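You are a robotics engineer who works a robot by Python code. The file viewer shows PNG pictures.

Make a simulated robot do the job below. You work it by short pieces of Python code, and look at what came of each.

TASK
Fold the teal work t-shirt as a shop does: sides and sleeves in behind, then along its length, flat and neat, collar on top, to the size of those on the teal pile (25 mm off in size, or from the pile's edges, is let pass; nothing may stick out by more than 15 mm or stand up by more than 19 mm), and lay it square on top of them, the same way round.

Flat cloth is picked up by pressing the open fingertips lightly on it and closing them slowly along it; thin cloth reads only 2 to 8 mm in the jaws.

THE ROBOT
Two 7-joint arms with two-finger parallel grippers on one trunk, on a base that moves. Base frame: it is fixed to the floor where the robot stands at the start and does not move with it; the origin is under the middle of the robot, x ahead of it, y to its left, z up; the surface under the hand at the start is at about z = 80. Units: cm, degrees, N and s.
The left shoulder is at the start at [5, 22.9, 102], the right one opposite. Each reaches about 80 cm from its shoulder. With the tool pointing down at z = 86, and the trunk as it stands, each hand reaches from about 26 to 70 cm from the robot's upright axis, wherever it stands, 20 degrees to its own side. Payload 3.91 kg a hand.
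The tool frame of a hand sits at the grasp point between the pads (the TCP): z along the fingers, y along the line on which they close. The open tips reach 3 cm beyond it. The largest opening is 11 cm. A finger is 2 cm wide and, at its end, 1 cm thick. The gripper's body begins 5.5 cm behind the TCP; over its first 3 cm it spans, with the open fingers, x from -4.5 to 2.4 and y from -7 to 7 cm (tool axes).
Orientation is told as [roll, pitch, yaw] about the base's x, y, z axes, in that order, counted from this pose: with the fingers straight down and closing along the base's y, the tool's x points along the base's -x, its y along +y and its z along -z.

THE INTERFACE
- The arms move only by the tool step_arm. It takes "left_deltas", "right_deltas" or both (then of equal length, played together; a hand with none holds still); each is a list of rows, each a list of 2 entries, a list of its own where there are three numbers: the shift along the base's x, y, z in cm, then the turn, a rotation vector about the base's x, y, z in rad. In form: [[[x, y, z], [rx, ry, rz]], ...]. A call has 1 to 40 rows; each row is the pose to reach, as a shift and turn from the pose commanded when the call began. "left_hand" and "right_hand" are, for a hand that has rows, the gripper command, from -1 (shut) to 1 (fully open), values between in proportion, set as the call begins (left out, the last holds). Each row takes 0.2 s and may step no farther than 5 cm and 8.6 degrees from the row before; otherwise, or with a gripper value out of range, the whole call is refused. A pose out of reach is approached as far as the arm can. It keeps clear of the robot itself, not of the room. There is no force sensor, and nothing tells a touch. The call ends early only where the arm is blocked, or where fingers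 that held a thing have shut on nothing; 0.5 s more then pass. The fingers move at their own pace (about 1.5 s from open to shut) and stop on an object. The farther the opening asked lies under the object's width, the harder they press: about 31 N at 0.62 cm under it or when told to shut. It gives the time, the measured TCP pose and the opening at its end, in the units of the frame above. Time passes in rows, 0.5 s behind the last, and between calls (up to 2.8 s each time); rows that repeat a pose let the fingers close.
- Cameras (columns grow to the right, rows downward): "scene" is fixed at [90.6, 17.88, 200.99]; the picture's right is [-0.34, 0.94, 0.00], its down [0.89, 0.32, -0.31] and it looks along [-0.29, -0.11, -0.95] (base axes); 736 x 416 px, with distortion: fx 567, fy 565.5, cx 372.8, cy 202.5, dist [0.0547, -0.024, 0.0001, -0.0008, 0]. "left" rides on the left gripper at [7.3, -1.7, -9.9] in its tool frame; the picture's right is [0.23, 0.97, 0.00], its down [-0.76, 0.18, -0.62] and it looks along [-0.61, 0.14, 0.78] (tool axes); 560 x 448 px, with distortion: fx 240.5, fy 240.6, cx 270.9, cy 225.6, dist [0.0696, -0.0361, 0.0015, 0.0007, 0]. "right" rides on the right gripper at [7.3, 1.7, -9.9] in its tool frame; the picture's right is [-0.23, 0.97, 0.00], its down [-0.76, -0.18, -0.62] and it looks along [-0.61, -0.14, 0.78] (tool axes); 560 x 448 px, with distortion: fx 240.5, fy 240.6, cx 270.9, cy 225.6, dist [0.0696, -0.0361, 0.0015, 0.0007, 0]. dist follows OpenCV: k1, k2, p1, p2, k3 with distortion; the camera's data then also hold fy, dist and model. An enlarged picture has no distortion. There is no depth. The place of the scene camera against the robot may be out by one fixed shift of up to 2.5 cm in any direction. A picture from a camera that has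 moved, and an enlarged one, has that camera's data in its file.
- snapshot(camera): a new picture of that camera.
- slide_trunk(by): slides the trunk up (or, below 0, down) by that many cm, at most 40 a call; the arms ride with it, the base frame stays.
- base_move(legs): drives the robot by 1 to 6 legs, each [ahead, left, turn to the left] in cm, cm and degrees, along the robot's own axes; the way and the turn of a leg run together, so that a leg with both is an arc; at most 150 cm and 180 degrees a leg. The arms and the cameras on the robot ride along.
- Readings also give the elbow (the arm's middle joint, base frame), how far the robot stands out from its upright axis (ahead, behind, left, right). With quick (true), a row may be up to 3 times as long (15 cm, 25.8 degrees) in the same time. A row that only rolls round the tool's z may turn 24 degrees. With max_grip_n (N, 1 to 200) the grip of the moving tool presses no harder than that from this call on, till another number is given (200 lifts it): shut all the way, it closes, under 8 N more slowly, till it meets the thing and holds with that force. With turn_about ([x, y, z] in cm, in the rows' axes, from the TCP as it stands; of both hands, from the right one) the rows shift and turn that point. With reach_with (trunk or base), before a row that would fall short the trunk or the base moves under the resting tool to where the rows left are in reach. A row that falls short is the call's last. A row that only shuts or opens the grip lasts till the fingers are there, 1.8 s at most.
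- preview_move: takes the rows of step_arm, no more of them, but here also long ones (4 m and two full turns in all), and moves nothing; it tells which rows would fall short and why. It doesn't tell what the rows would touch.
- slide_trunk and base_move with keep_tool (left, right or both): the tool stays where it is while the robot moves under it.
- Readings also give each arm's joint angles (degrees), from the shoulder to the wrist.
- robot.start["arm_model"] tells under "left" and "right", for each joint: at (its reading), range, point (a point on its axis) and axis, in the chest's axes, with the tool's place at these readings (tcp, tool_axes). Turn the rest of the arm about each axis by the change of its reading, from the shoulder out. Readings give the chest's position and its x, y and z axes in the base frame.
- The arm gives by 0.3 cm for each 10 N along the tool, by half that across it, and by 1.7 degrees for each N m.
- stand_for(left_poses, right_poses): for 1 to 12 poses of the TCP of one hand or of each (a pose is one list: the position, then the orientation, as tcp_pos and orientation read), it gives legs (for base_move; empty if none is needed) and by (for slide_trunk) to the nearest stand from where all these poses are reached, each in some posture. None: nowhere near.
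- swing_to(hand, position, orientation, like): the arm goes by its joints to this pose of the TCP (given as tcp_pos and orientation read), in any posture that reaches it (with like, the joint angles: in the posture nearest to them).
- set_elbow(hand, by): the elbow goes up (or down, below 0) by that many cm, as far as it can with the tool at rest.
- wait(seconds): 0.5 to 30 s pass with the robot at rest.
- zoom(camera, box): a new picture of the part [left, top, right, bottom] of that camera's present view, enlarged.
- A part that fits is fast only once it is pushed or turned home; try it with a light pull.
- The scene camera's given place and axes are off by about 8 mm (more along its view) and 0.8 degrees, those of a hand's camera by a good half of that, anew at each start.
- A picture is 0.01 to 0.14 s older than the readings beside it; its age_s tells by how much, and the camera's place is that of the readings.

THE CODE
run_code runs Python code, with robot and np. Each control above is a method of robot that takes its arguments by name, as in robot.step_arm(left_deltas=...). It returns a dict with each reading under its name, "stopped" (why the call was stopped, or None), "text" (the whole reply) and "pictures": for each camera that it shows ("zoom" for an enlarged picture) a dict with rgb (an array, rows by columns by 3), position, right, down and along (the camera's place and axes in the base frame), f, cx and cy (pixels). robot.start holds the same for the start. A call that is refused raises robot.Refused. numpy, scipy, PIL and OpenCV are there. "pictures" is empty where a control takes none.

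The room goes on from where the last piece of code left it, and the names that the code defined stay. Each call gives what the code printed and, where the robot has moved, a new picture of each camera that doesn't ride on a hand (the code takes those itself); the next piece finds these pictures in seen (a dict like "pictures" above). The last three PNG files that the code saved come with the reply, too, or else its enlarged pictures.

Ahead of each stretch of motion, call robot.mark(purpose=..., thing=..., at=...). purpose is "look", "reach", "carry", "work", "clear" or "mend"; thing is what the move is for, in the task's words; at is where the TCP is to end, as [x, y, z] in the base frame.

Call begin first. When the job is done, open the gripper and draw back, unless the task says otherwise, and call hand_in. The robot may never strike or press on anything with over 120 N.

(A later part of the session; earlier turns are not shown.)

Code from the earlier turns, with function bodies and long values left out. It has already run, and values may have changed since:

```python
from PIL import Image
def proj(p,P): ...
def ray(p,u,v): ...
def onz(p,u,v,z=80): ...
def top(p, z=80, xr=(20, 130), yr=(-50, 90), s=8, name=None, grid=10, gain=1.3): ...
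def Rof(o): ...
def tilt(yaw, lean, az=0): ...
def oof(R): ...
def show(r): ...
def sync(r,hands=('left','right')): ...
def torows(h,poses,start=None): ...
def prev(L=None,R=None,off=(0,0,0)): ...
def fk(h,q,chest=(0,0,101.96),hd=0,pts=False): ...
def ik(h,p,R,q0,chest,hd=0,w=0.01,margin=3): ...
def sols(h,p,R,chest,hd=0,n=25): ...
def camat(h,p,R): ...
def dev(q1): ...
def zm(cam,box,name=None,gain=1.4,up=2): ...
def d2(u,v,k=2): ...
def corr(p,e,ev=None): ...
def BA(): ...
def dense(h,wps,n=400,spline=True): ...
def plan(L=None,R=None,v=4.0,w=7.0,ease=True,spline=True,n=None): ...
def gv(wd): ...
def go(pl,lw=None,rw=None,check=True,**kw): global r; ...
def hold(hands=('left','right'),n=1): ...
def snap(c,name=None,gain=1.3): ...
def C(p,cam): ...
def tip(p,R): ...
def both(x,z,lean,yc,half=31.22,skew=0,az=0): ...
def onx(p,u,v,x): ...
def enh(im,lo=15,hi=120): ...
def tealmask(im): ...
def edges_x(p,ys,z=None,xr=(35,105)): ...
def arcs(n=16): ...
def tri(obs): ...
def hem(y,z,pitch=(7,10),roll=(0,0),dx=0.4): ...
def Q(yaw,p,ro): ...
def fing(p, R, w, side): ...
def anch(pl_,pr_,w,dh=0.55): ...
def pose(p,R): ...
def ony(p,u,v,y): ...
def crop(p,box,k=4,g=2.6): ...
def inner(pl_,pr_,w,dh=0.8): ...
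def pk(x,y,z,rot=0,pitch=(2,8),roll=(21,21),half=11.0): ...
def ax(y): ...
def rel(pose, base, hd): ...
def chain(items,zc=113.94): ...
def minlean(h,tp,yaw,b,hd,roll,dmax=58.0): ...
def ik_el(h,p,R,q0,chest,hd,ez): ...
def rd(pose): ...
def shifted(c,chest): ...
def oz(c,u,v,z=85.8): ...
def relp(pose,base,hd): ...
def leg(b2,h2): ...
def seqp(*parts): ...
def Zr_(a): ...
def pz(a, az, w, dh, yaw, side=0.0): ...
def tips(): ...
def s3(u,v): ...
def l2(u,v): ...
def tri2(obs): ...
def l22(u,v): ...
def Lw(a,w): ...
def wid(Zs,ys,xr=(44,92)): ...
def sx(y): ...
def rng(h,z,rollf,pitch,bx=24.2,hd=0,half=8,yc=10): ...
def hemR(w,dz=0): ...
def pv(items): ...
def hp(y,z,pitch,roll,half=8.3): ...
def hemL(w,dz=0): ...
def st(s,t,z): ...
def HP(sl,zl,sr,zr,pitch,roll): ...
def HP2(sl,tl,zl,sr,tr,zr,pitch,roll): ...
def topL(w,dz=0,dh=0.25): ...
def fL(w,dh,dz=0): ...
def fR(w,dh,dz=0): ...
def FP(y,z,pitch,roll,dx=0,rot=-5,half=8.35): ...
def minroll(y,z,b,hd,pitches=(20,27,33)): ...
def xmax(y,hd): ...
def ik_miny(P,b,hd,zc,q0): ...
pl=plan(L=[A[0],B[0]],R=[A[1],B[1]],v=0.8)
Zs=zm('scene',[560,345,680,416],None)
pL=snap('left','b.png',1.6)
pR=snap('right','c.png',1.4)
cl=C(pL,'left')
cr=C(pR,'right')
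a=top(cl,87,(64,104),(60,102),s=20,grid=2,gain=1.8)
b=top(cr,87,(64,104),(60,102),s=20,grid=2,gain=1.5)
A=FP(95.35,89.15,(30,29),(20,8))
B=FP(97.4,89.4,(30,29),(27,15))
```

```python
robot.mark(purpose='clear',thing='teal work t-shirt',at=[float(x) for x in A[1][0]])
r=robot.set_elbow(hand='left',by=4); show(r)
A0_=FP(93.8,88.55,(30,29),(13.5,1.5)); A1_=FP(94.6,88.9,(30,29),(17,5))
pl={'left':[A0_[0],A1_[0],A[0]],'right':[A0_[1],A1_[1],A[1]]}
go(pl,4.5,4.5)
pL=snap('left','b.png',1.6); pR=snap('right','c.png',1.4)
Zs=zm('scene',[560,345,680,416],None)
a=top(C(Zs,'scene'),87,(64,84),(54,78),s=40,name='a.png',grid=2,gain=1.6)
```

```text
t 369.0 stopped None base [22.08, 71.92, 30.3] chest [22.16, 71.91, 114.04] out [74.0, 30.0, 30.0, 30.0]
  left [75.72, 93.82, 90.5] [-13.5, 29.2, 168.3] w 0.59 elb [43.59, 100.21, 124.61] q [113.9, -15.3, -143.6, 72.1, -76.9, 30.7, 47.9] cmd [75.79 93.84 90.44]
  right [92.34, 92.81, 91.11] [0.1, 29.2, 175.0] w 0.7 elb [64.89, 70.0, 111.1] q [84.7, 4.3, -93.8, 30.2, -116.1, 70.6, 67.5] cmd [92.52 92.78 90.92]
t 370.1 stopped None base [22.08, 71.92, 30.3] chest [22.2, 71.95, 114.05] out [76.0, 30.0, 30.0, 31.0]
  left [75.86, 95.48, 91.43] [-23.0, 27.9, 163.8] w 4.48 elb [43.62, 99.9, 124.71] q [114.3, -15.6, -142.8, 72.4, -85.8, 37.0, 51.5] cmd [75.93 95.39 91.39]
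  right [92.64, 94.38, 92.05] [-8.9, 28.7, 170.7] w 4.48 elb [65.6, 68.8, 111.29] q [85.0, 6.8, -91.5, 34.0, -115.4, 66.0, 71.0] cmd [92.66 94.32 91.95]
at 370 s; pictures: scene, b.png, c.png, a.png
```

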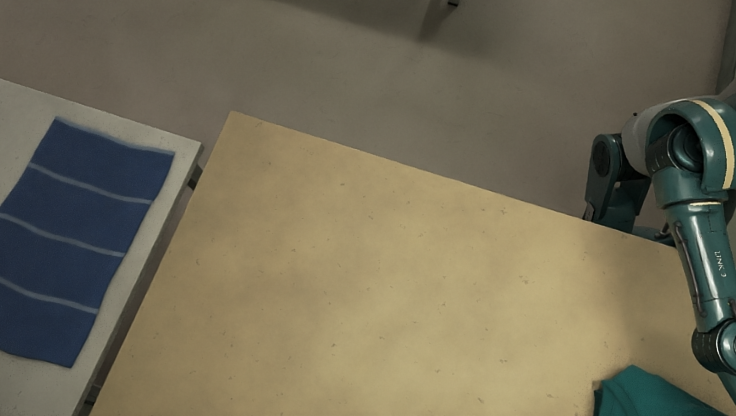

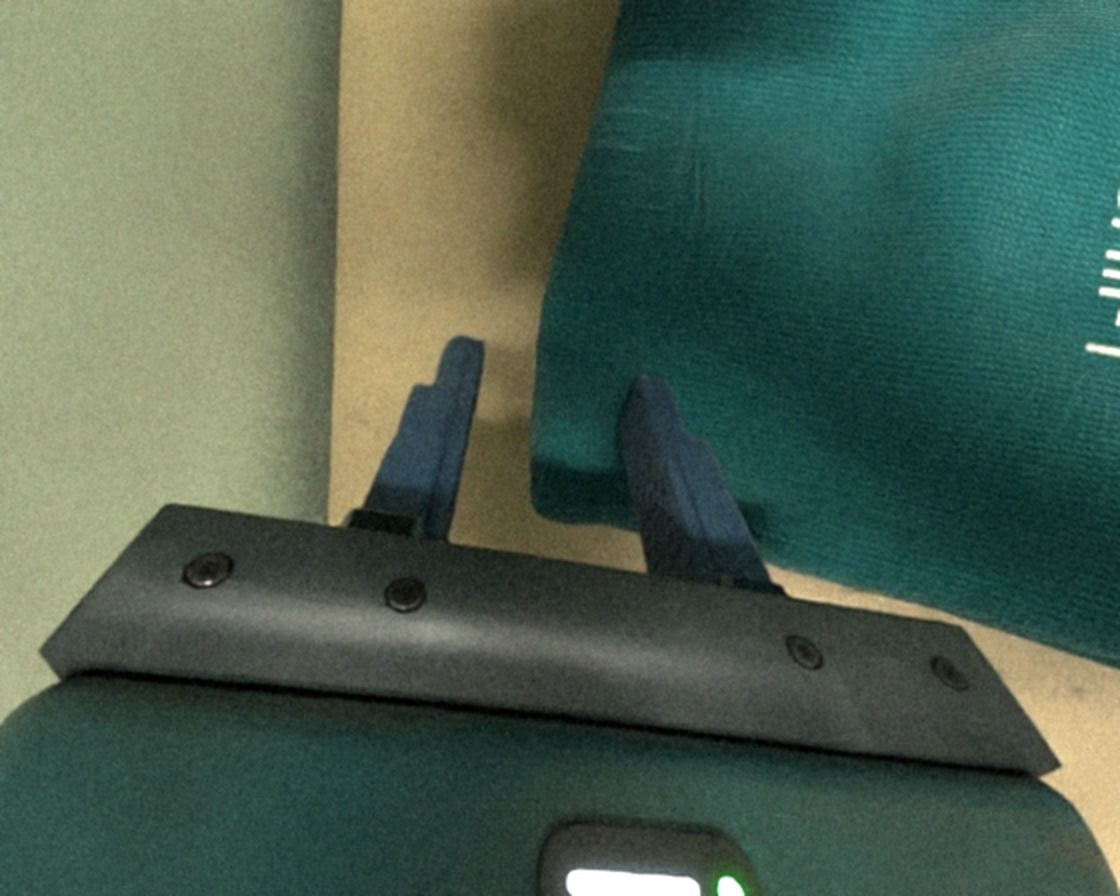

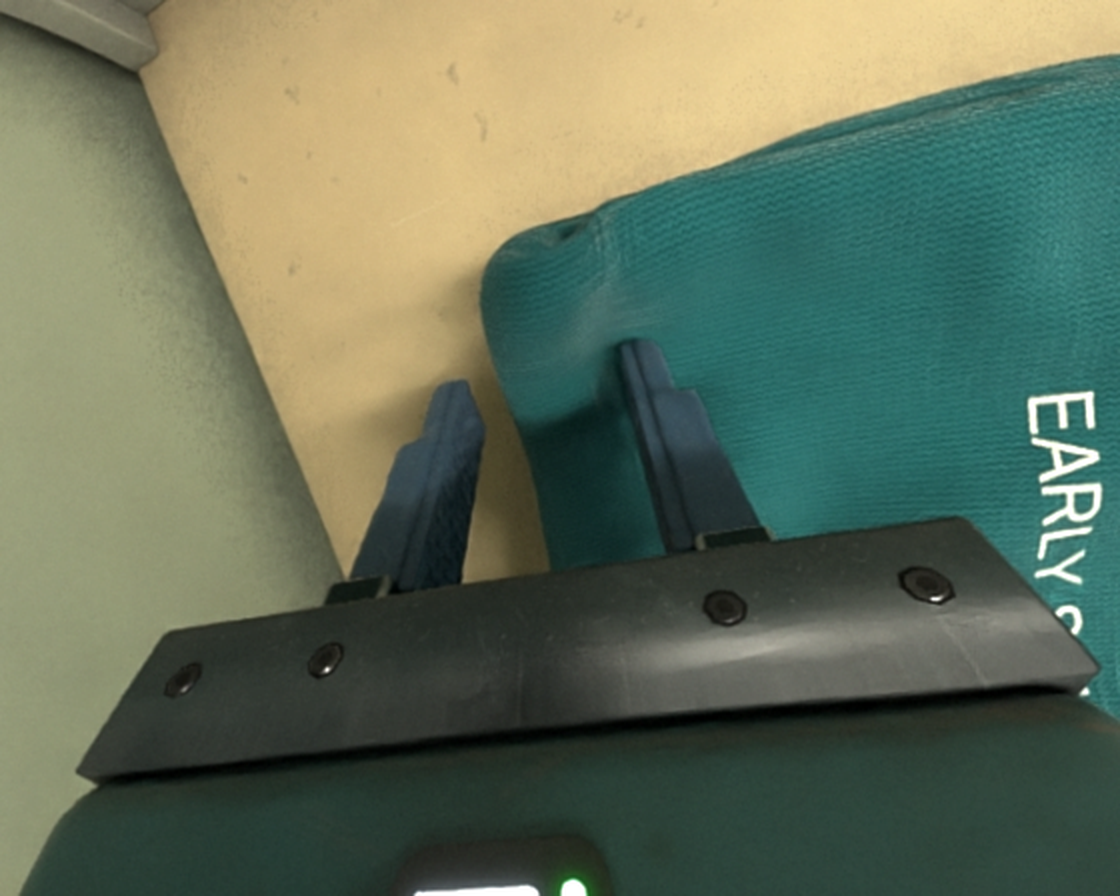

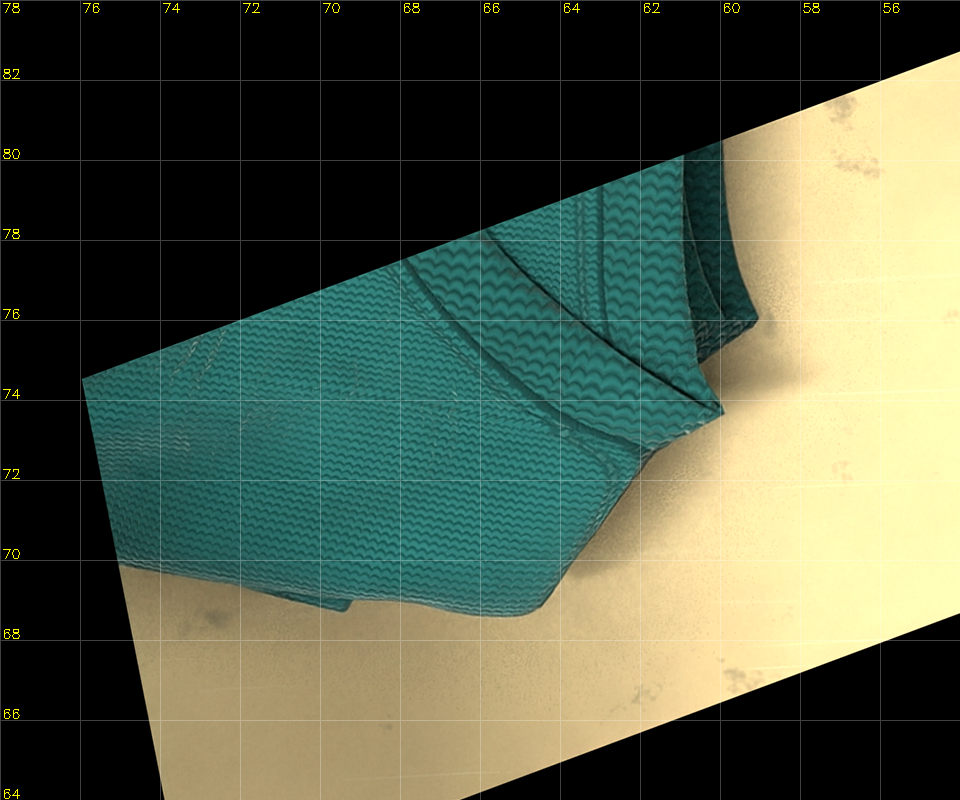

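```python
cl=C(pL,'left'); cr=C(pR,'right')
a=top(cl,87.3,(64,104),(70,102),s=24,grid=2,gain=1.8)
b=top(cr,87.3,(64,104),(70,102),s=24,grid=2,gain=1.5)
Image.fromarray(np.hstack([a,b])).save('a.png')
zm('right',[200,70,400,230],'b.png',gain=1.5,up=2)
zm('left',[230,130,430,290],'c.png',gain=2.0,up=2)
```

```text
at 370 s; pictures: a.png, b.png, c.png
```

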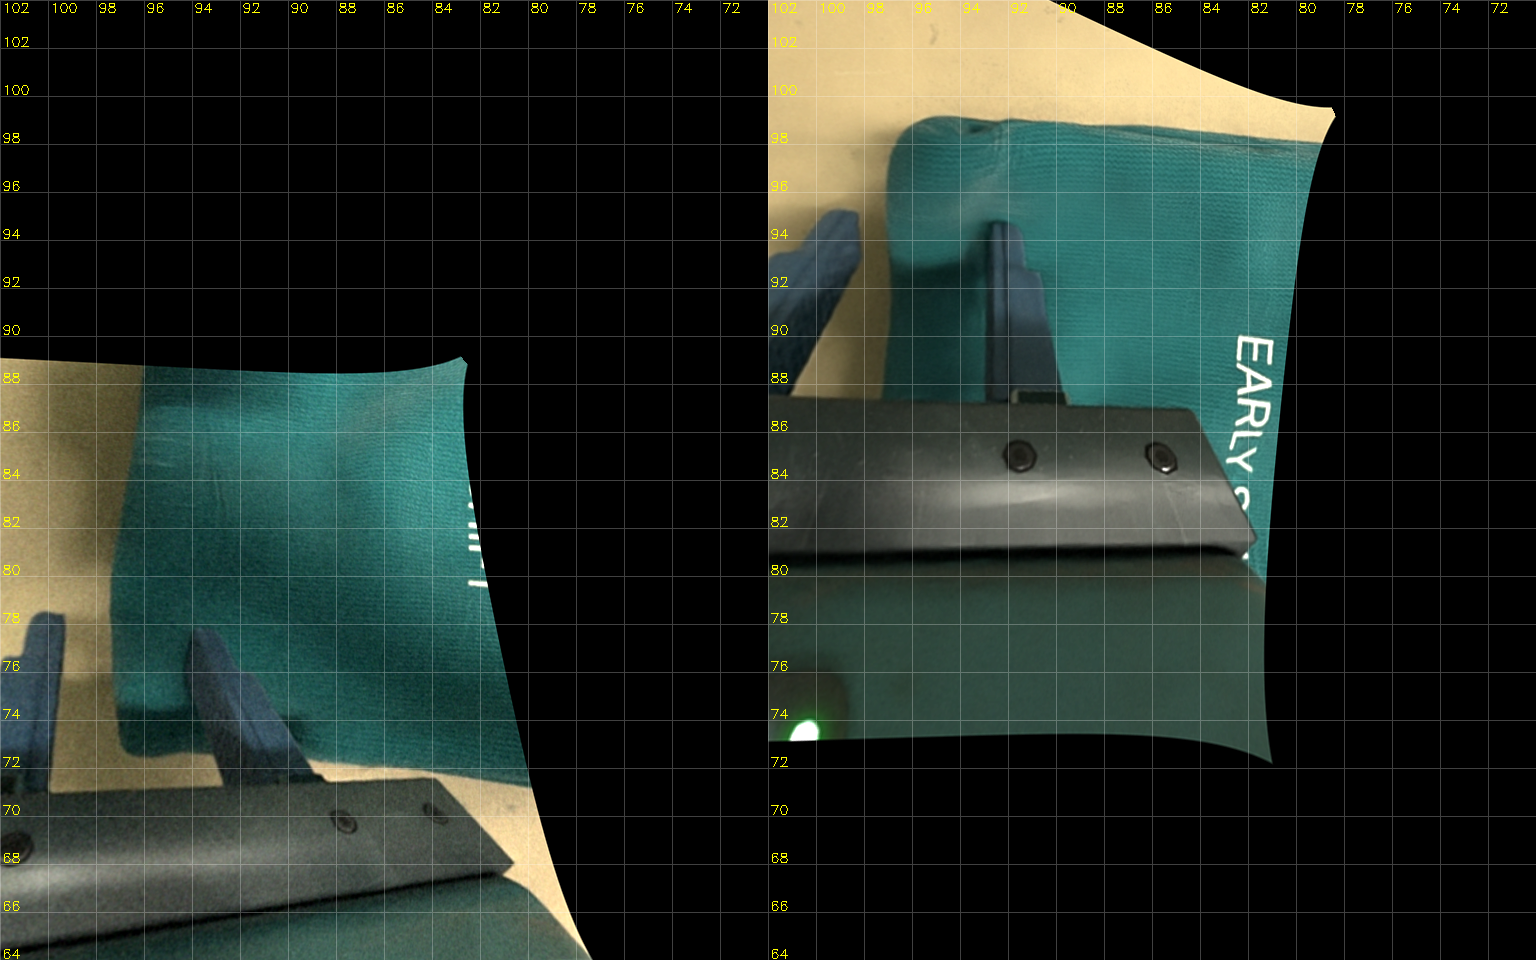

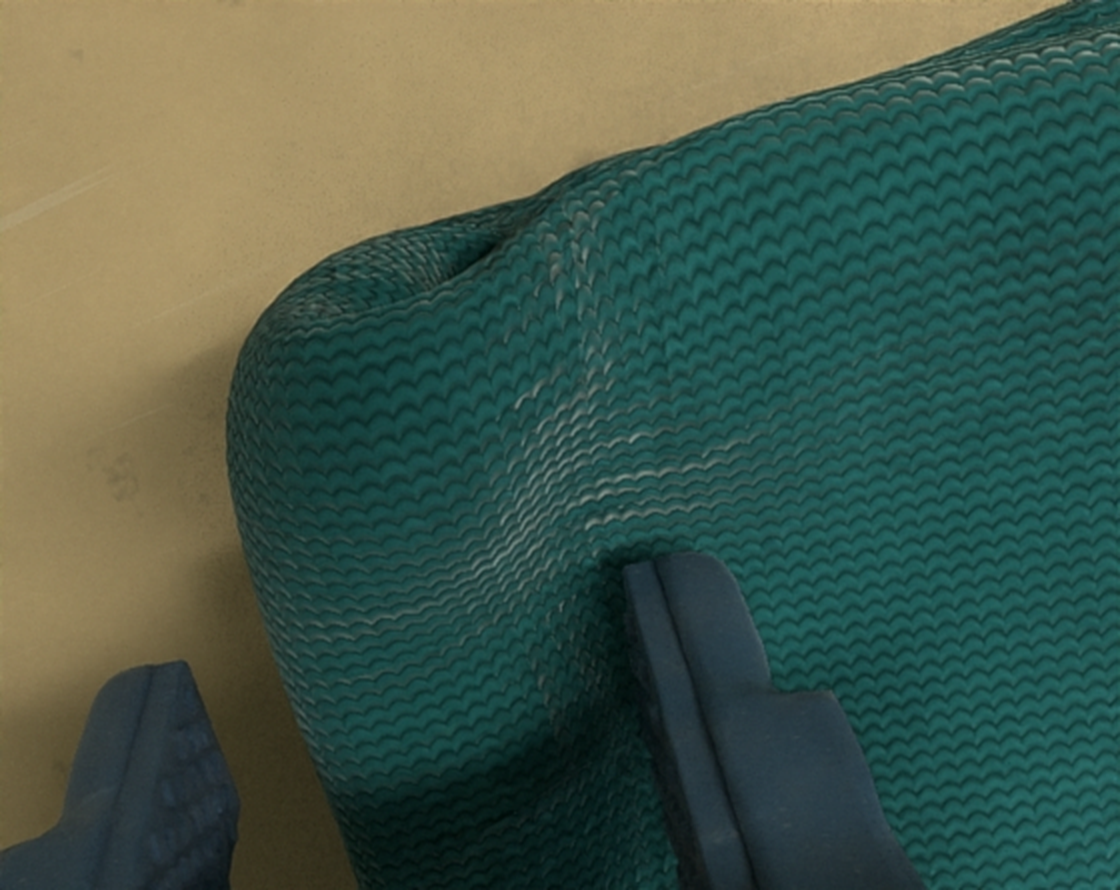

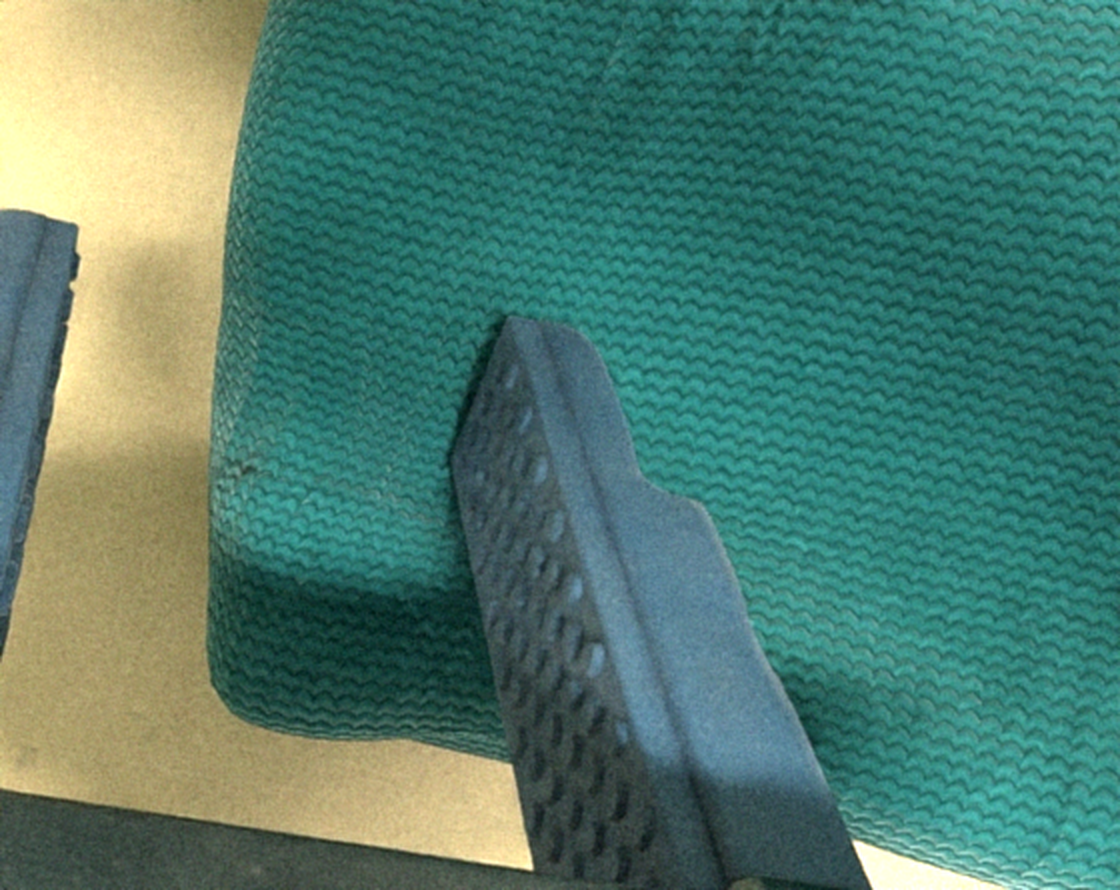

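```python
A=FP(95.5,91.5,(30,29),(20,8)); B=FP(94.0,97.5,(30,27),(18,6))
robot.mark(purpose='clear',thing='teal work t-shirt',at=[float(x) for x in B[1][0]])
go(plan(L=[A[0],B[0]],R=[A[1],B[1]],v=2.2))
L50=snap('left','b.png',1.6); R50=snap('right','c.png',1.4)
ZR50=zm('right',[200,100,380,244],'a.png',gain=1.5,up=2)
ZL50=zm('left',[230,60,510,284],None)
```

```text
t 371.7 stopped None base [22.08, 71.92, 30.3] chest [22.2, 71.96, 114.0] out [75.0, 30.0, 30.0, 32.0]
  left [75.77, 94.13, 99.81] [-20.5, 28.3, 165.2] w 4.48 elb [41.79, 104.29, 126.09] q [115.3, -5.8, -123.1, 74.0, -89.7, 52.9, 43.6] cmd [75.82 94.13 99.77]
  right [92.6, 93.1, 100.42] [-6.5, 26.9, 171.9] w 4.48 elb [66.11, 67.9, 115.61] q [92.9, 8.6, -89.0, 35.9, -111.4, 76.2, 66.2] cmd [ 92.64  93.04 100.36]
at 372 s; pictures: scene, b.png, c.png, a.png
```

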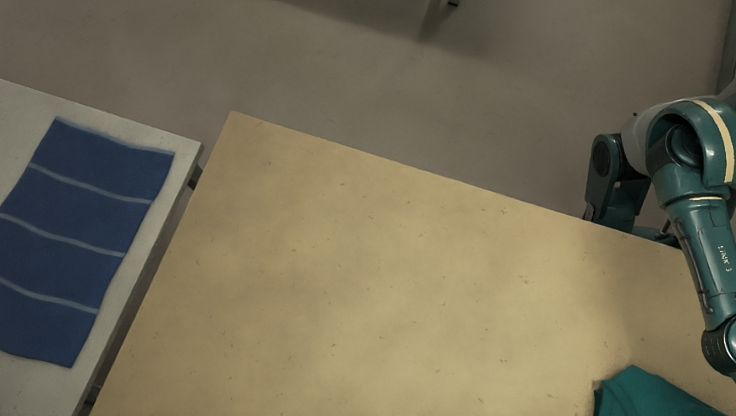

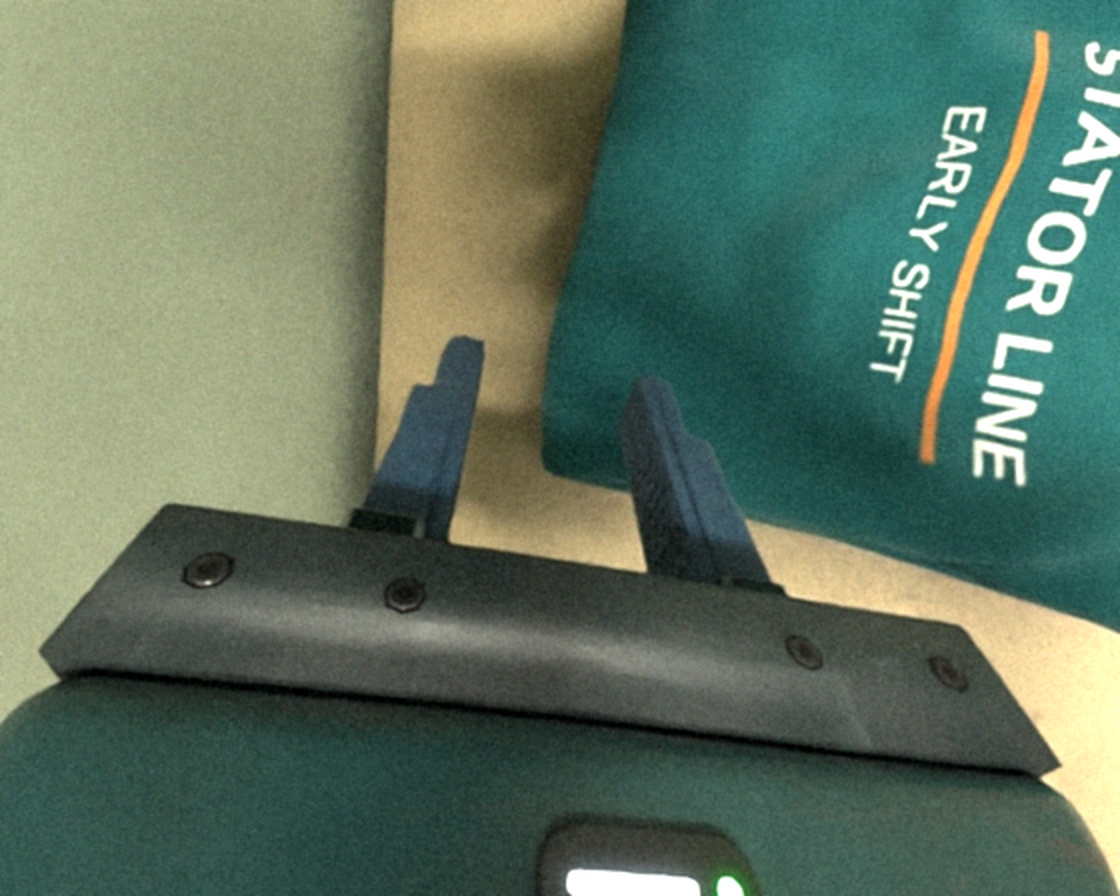

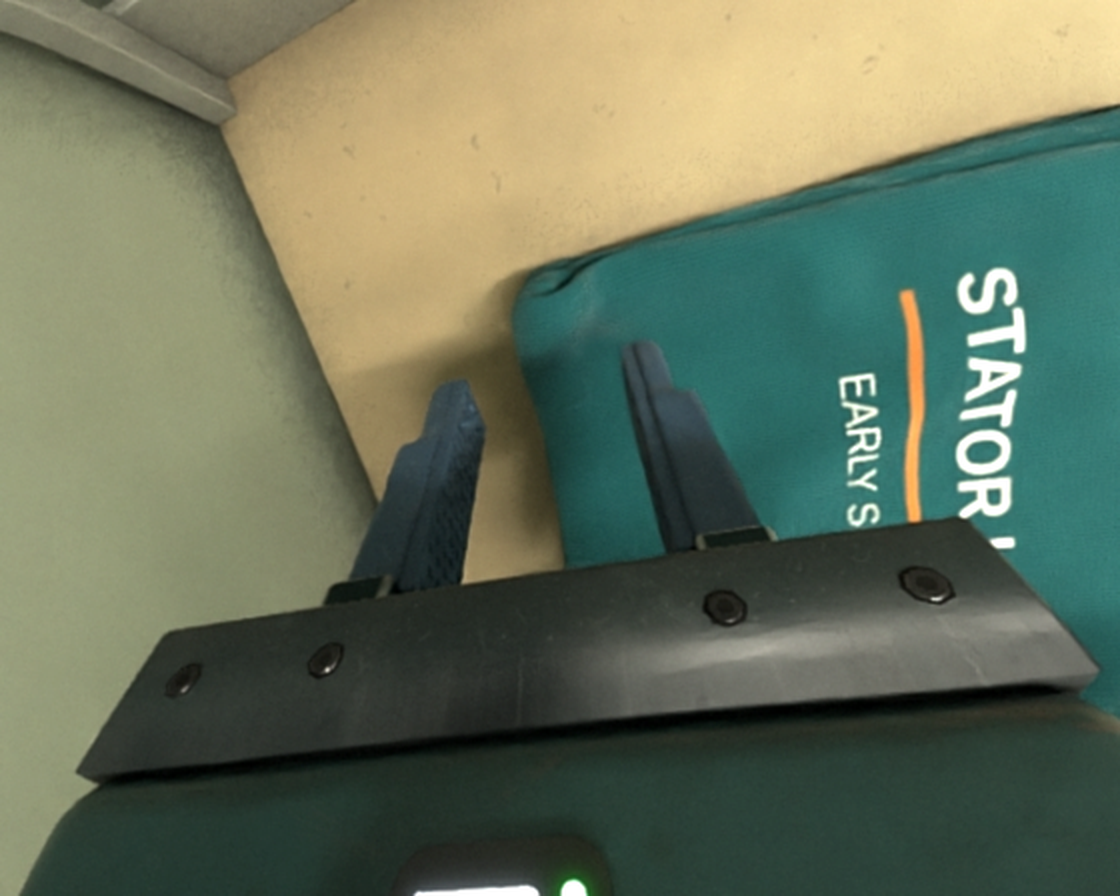

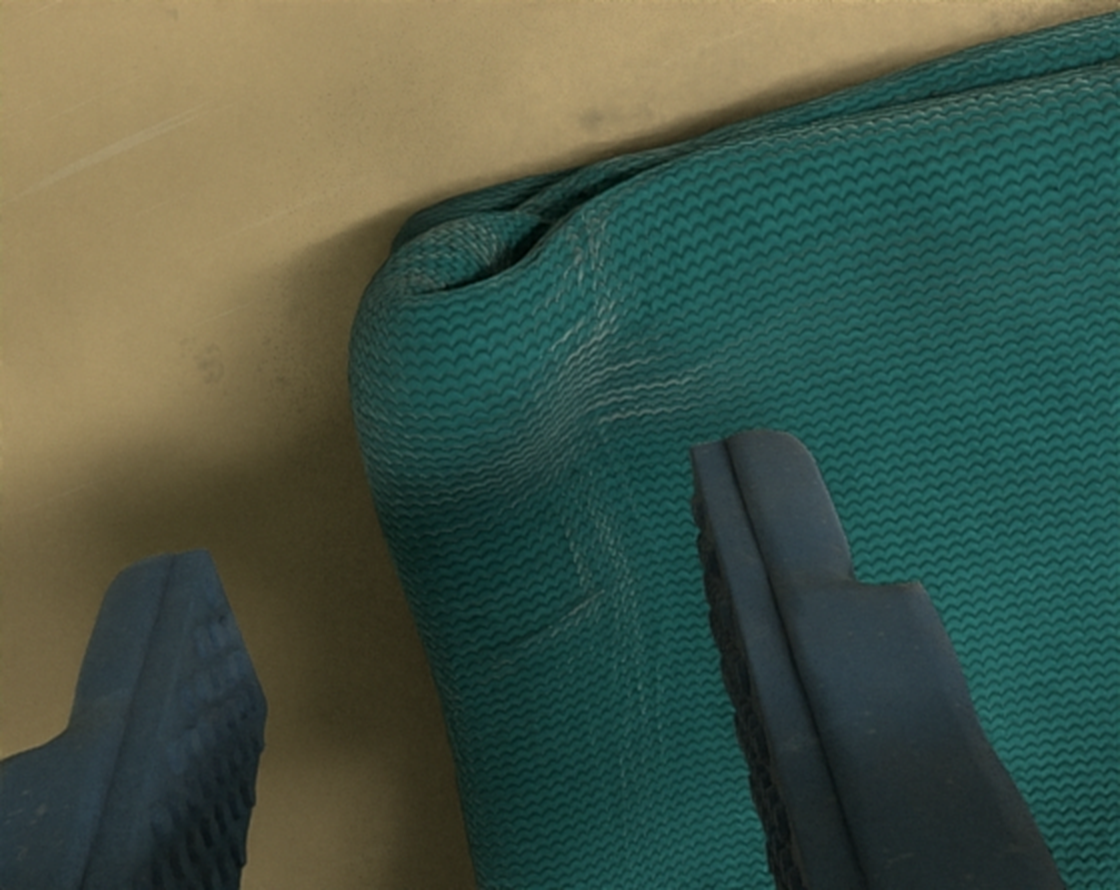

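```python
def tiles(cam,x0,y0,x1,y1,w=180,h=144):
    out=[]
    nx=max(1,int(np.ceil((x1-x0-w)/(w*0.85)))+1); ny=max(1,int(np.ceil((y1-y0-h)/(h*0.85)))+1)
    for X in np.linspace(x0,x1-w,nx):
        for Y in np.linspace(y0,y1-h,ny):
            out.append(robot.zoom(camera=cam,box=[int(X),int(Y),int(X)+w,int(Y)+h])['pictures']['zoom'])
    return out
TR50=tiles('right',245,45,560,290); TL50=tiles('left',260,0,560,320)
print(len(TR50),len(TL50))
cl=C(L50,'left'); cr=C(R50,'right')
a=top(cl,87.3,(64,104),(62,102),s=20,grid=2,gain=1.8)
b=top(cr,87.3,(64,104),(62,102),s=20,grid=2,gain=1.5)
Image.fromarray(np.hstack([a,b])).save('a.png')
Z=Zr_(-5)
Lv=tip([70,82,103],Z*Q(180,35,12)); Rv=tip([95,70,100],Z*Q(-180,25,6))
print(prev(L=[Lv],R=[Rv]))
chain([((Lv,Rv),(22.2,71.96),30.3)],114.0)
```

```text
4 6
every row is in reach
b [22.2 72. ]  30.3 | l [ 68.  82. 105.] e 0.0 0.0 q [ 128   -9 -113   92  -91   56   66] elb [ 39. 101. 132.] | r [ 94.  70. 103.] e 0.0 0.0 q [  95   52  -87   78 -108   80   63] elb [ 68.  45. 116.]
at 372 s; pictures: scene, a.png
```

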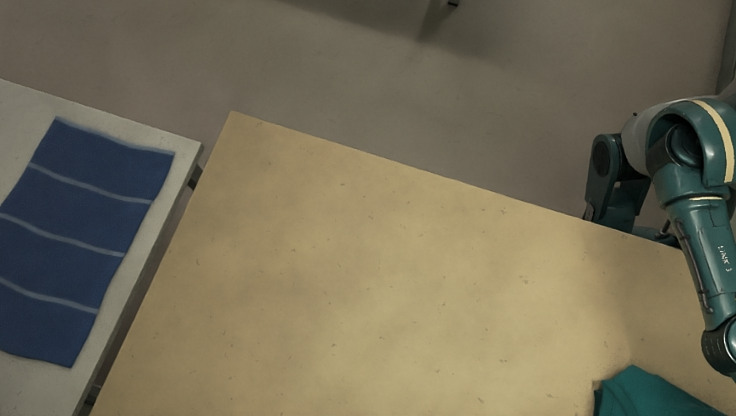

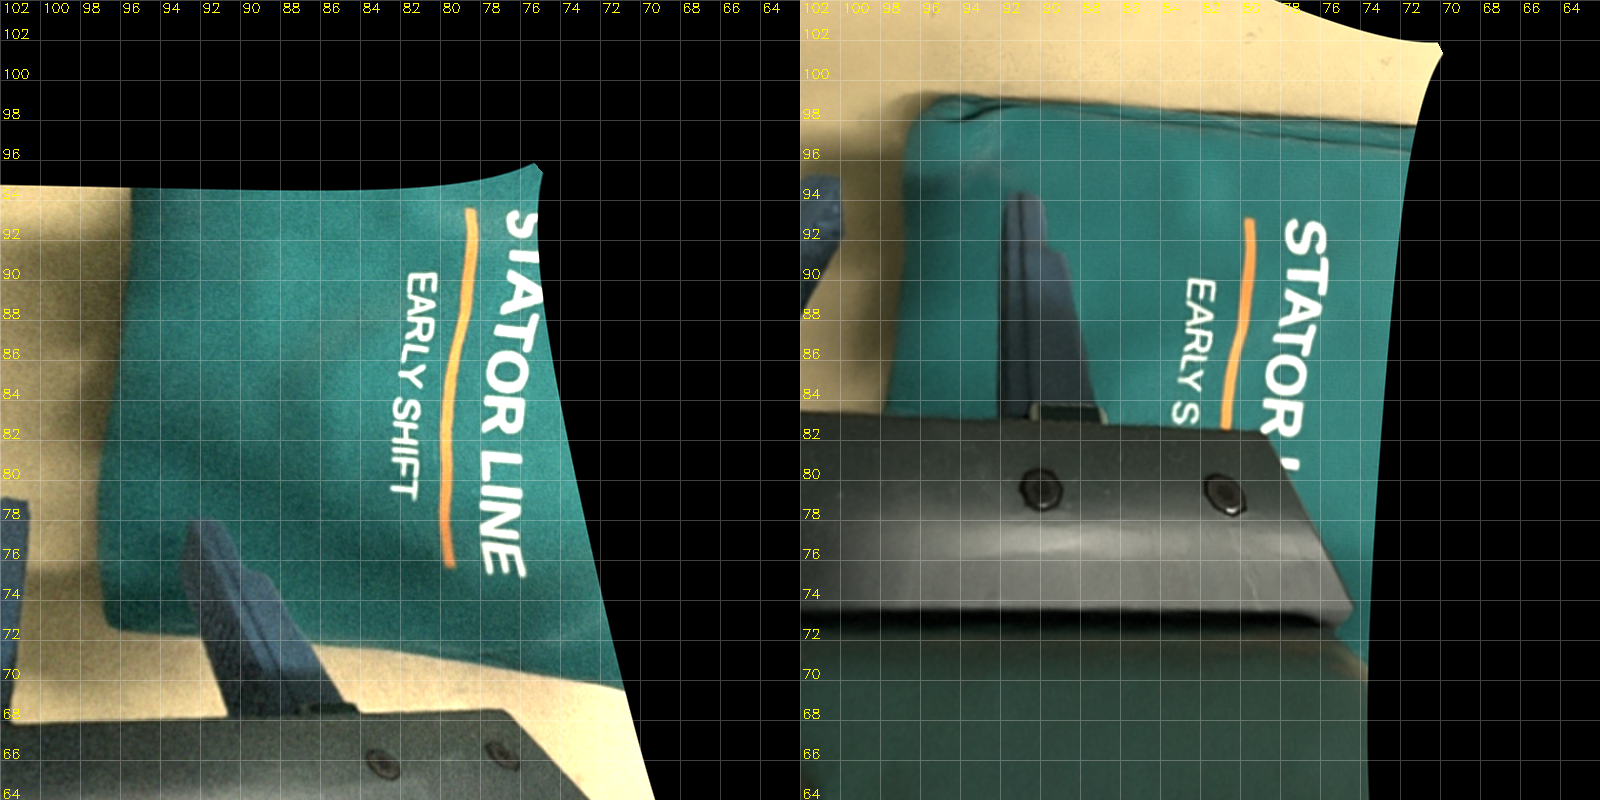

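```python
Lv=tip([71,78,102],Z*Q(180,35,12)); Rv=tip([95,70,101],Z*Q(-180,25,6))
robot.mark(purpose='clear',thing='teal work t-shirt',at=[float(x) for x in Rv[0]])
go(plan(L=[Lv],R=[Rv],v=3.5))
L51=snap('left','b.png',1.6); R51=snap('right','c.png',1.4)
cl=C(L51,'left'); cr=C(R51,'right')
a=top(cl,87.3,(62,104),(56,102),s=18,grid=2,gain=1.8)
b=top(cr,87.3,(62,104),(56,102),s=18,grid=2,gain=1.5)
Image.fromarray(np.hstack([a,b])).save('a.png')
```

```text
t 373.9 stopped None base [22.08, 71.92, 30.3] chest [22.2, 71.93, 114.0] out [64.0, 30.0, 30.0, 52.0]
  left [69.15, 77.65, 104.39] [-14.7, 34.3, 166.7] w 4.48 elb [41.1, 97.6, 130.59] q [125.9, -15.8, -111.5, 86.2, -90.7, 57.6, 67.2] cmd [ 69.24  77.64 104.4 ]
  right [93.69, 69.84, 103.72] [-6.6, 25.1, 172.0] w 4.48 elb [67.49, 45.1, 116.11] q [95.5, 51.8, -85.9, 78.0, -108.0, 81.9, 63.1] cmd [ 93.71  69.83 103.7 ]
at 374 s; pictures: scene, b.png, c.png, a.png
```

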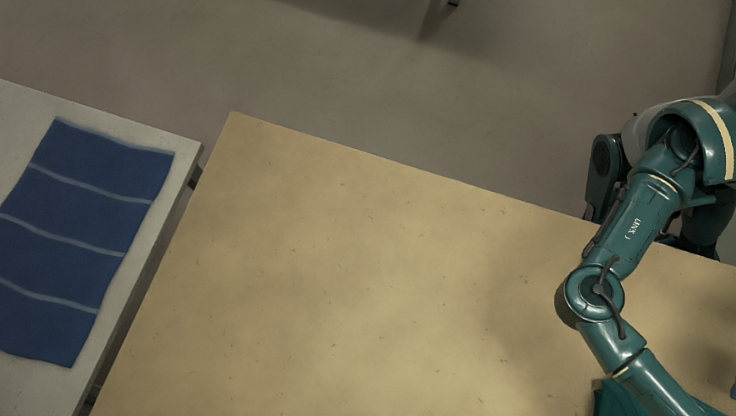

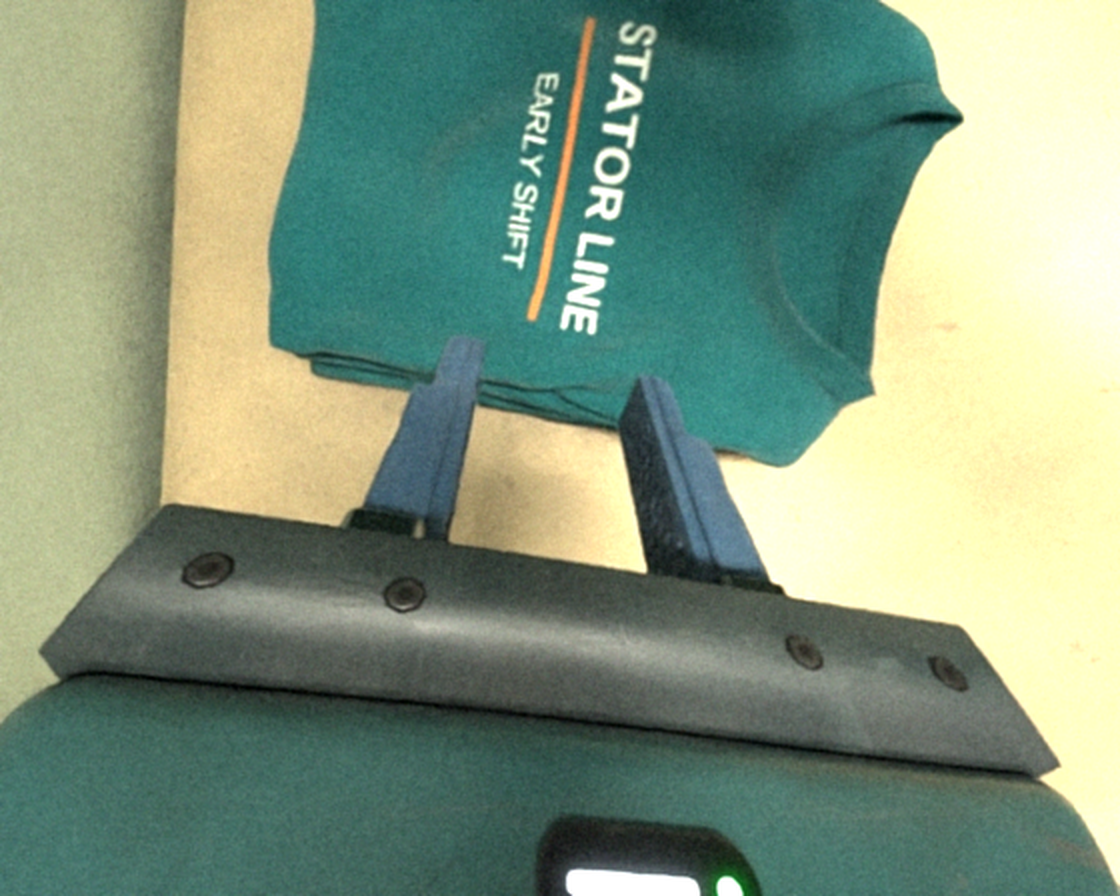

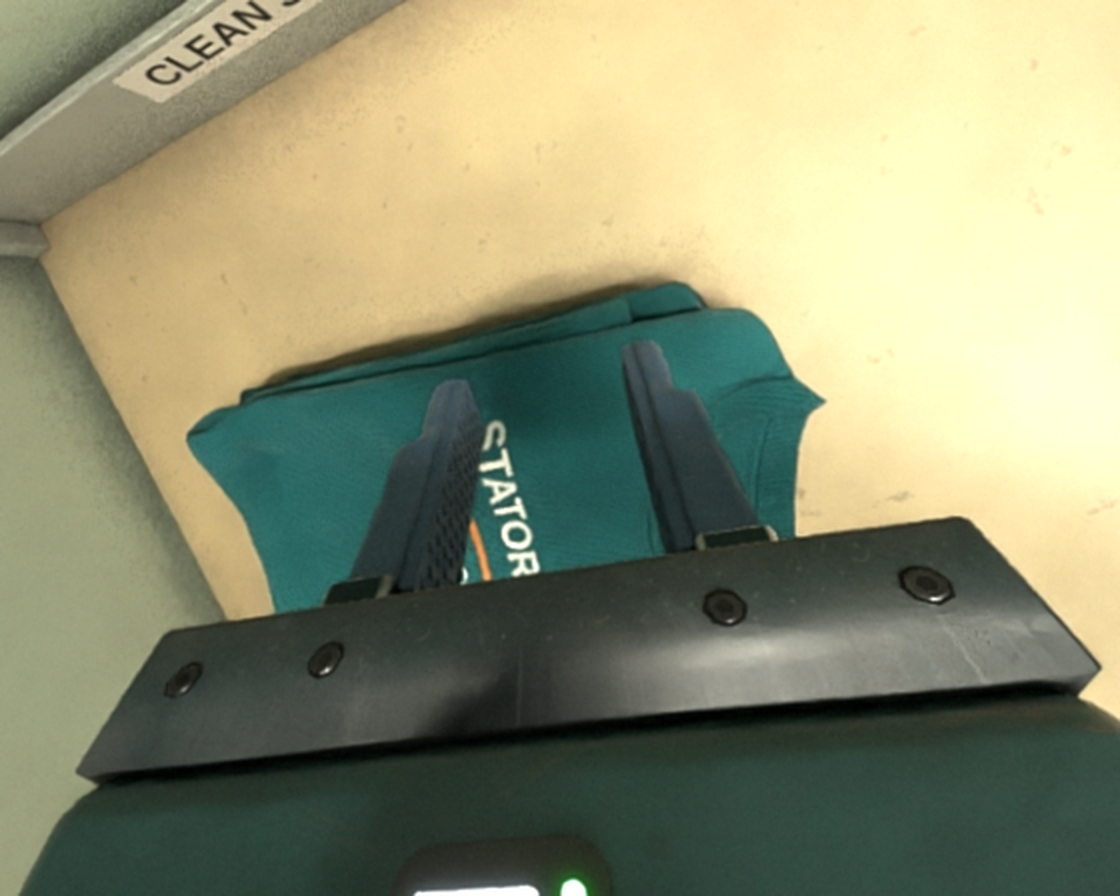

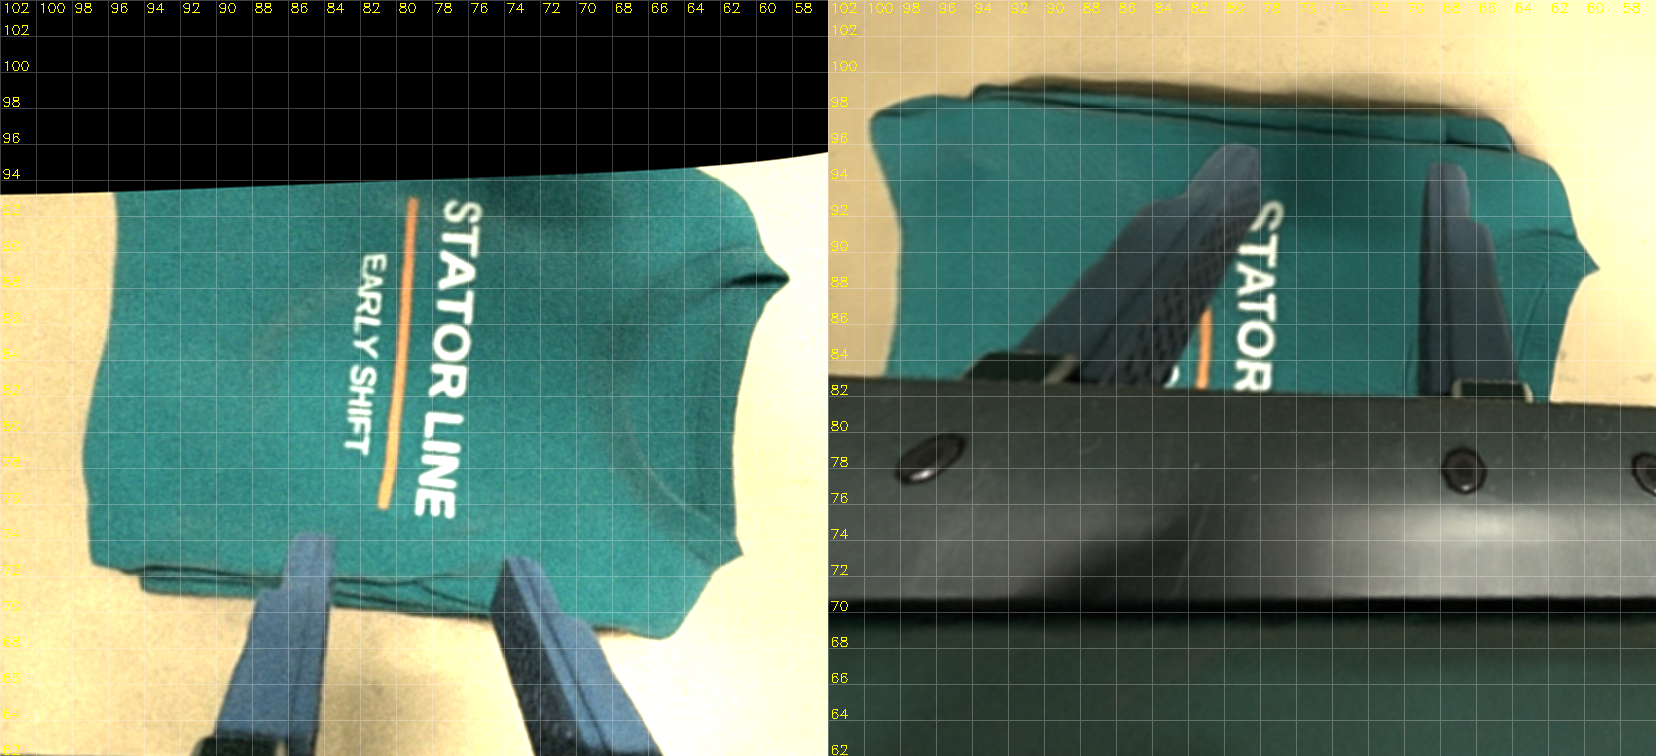

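```python
ZRa=zm('right',[300,125,430,229],'a.png',gain=1.5,up=2)
ZRb=zm('right',[80,170,200,266],'b.png',gain=1.5,up=2)
ZLa=zm('left',[380,0,500,96],'c.png',gain=1.6,up=2)
TR51=tiles('right',85,130,430,310,140,112); TL51=tiles('left',125,0,490,245,140,112)
print(len(TR51),len(TL51))
```

```text
6 9
at 374 s; pictures: a.png, b.png, c.png
```

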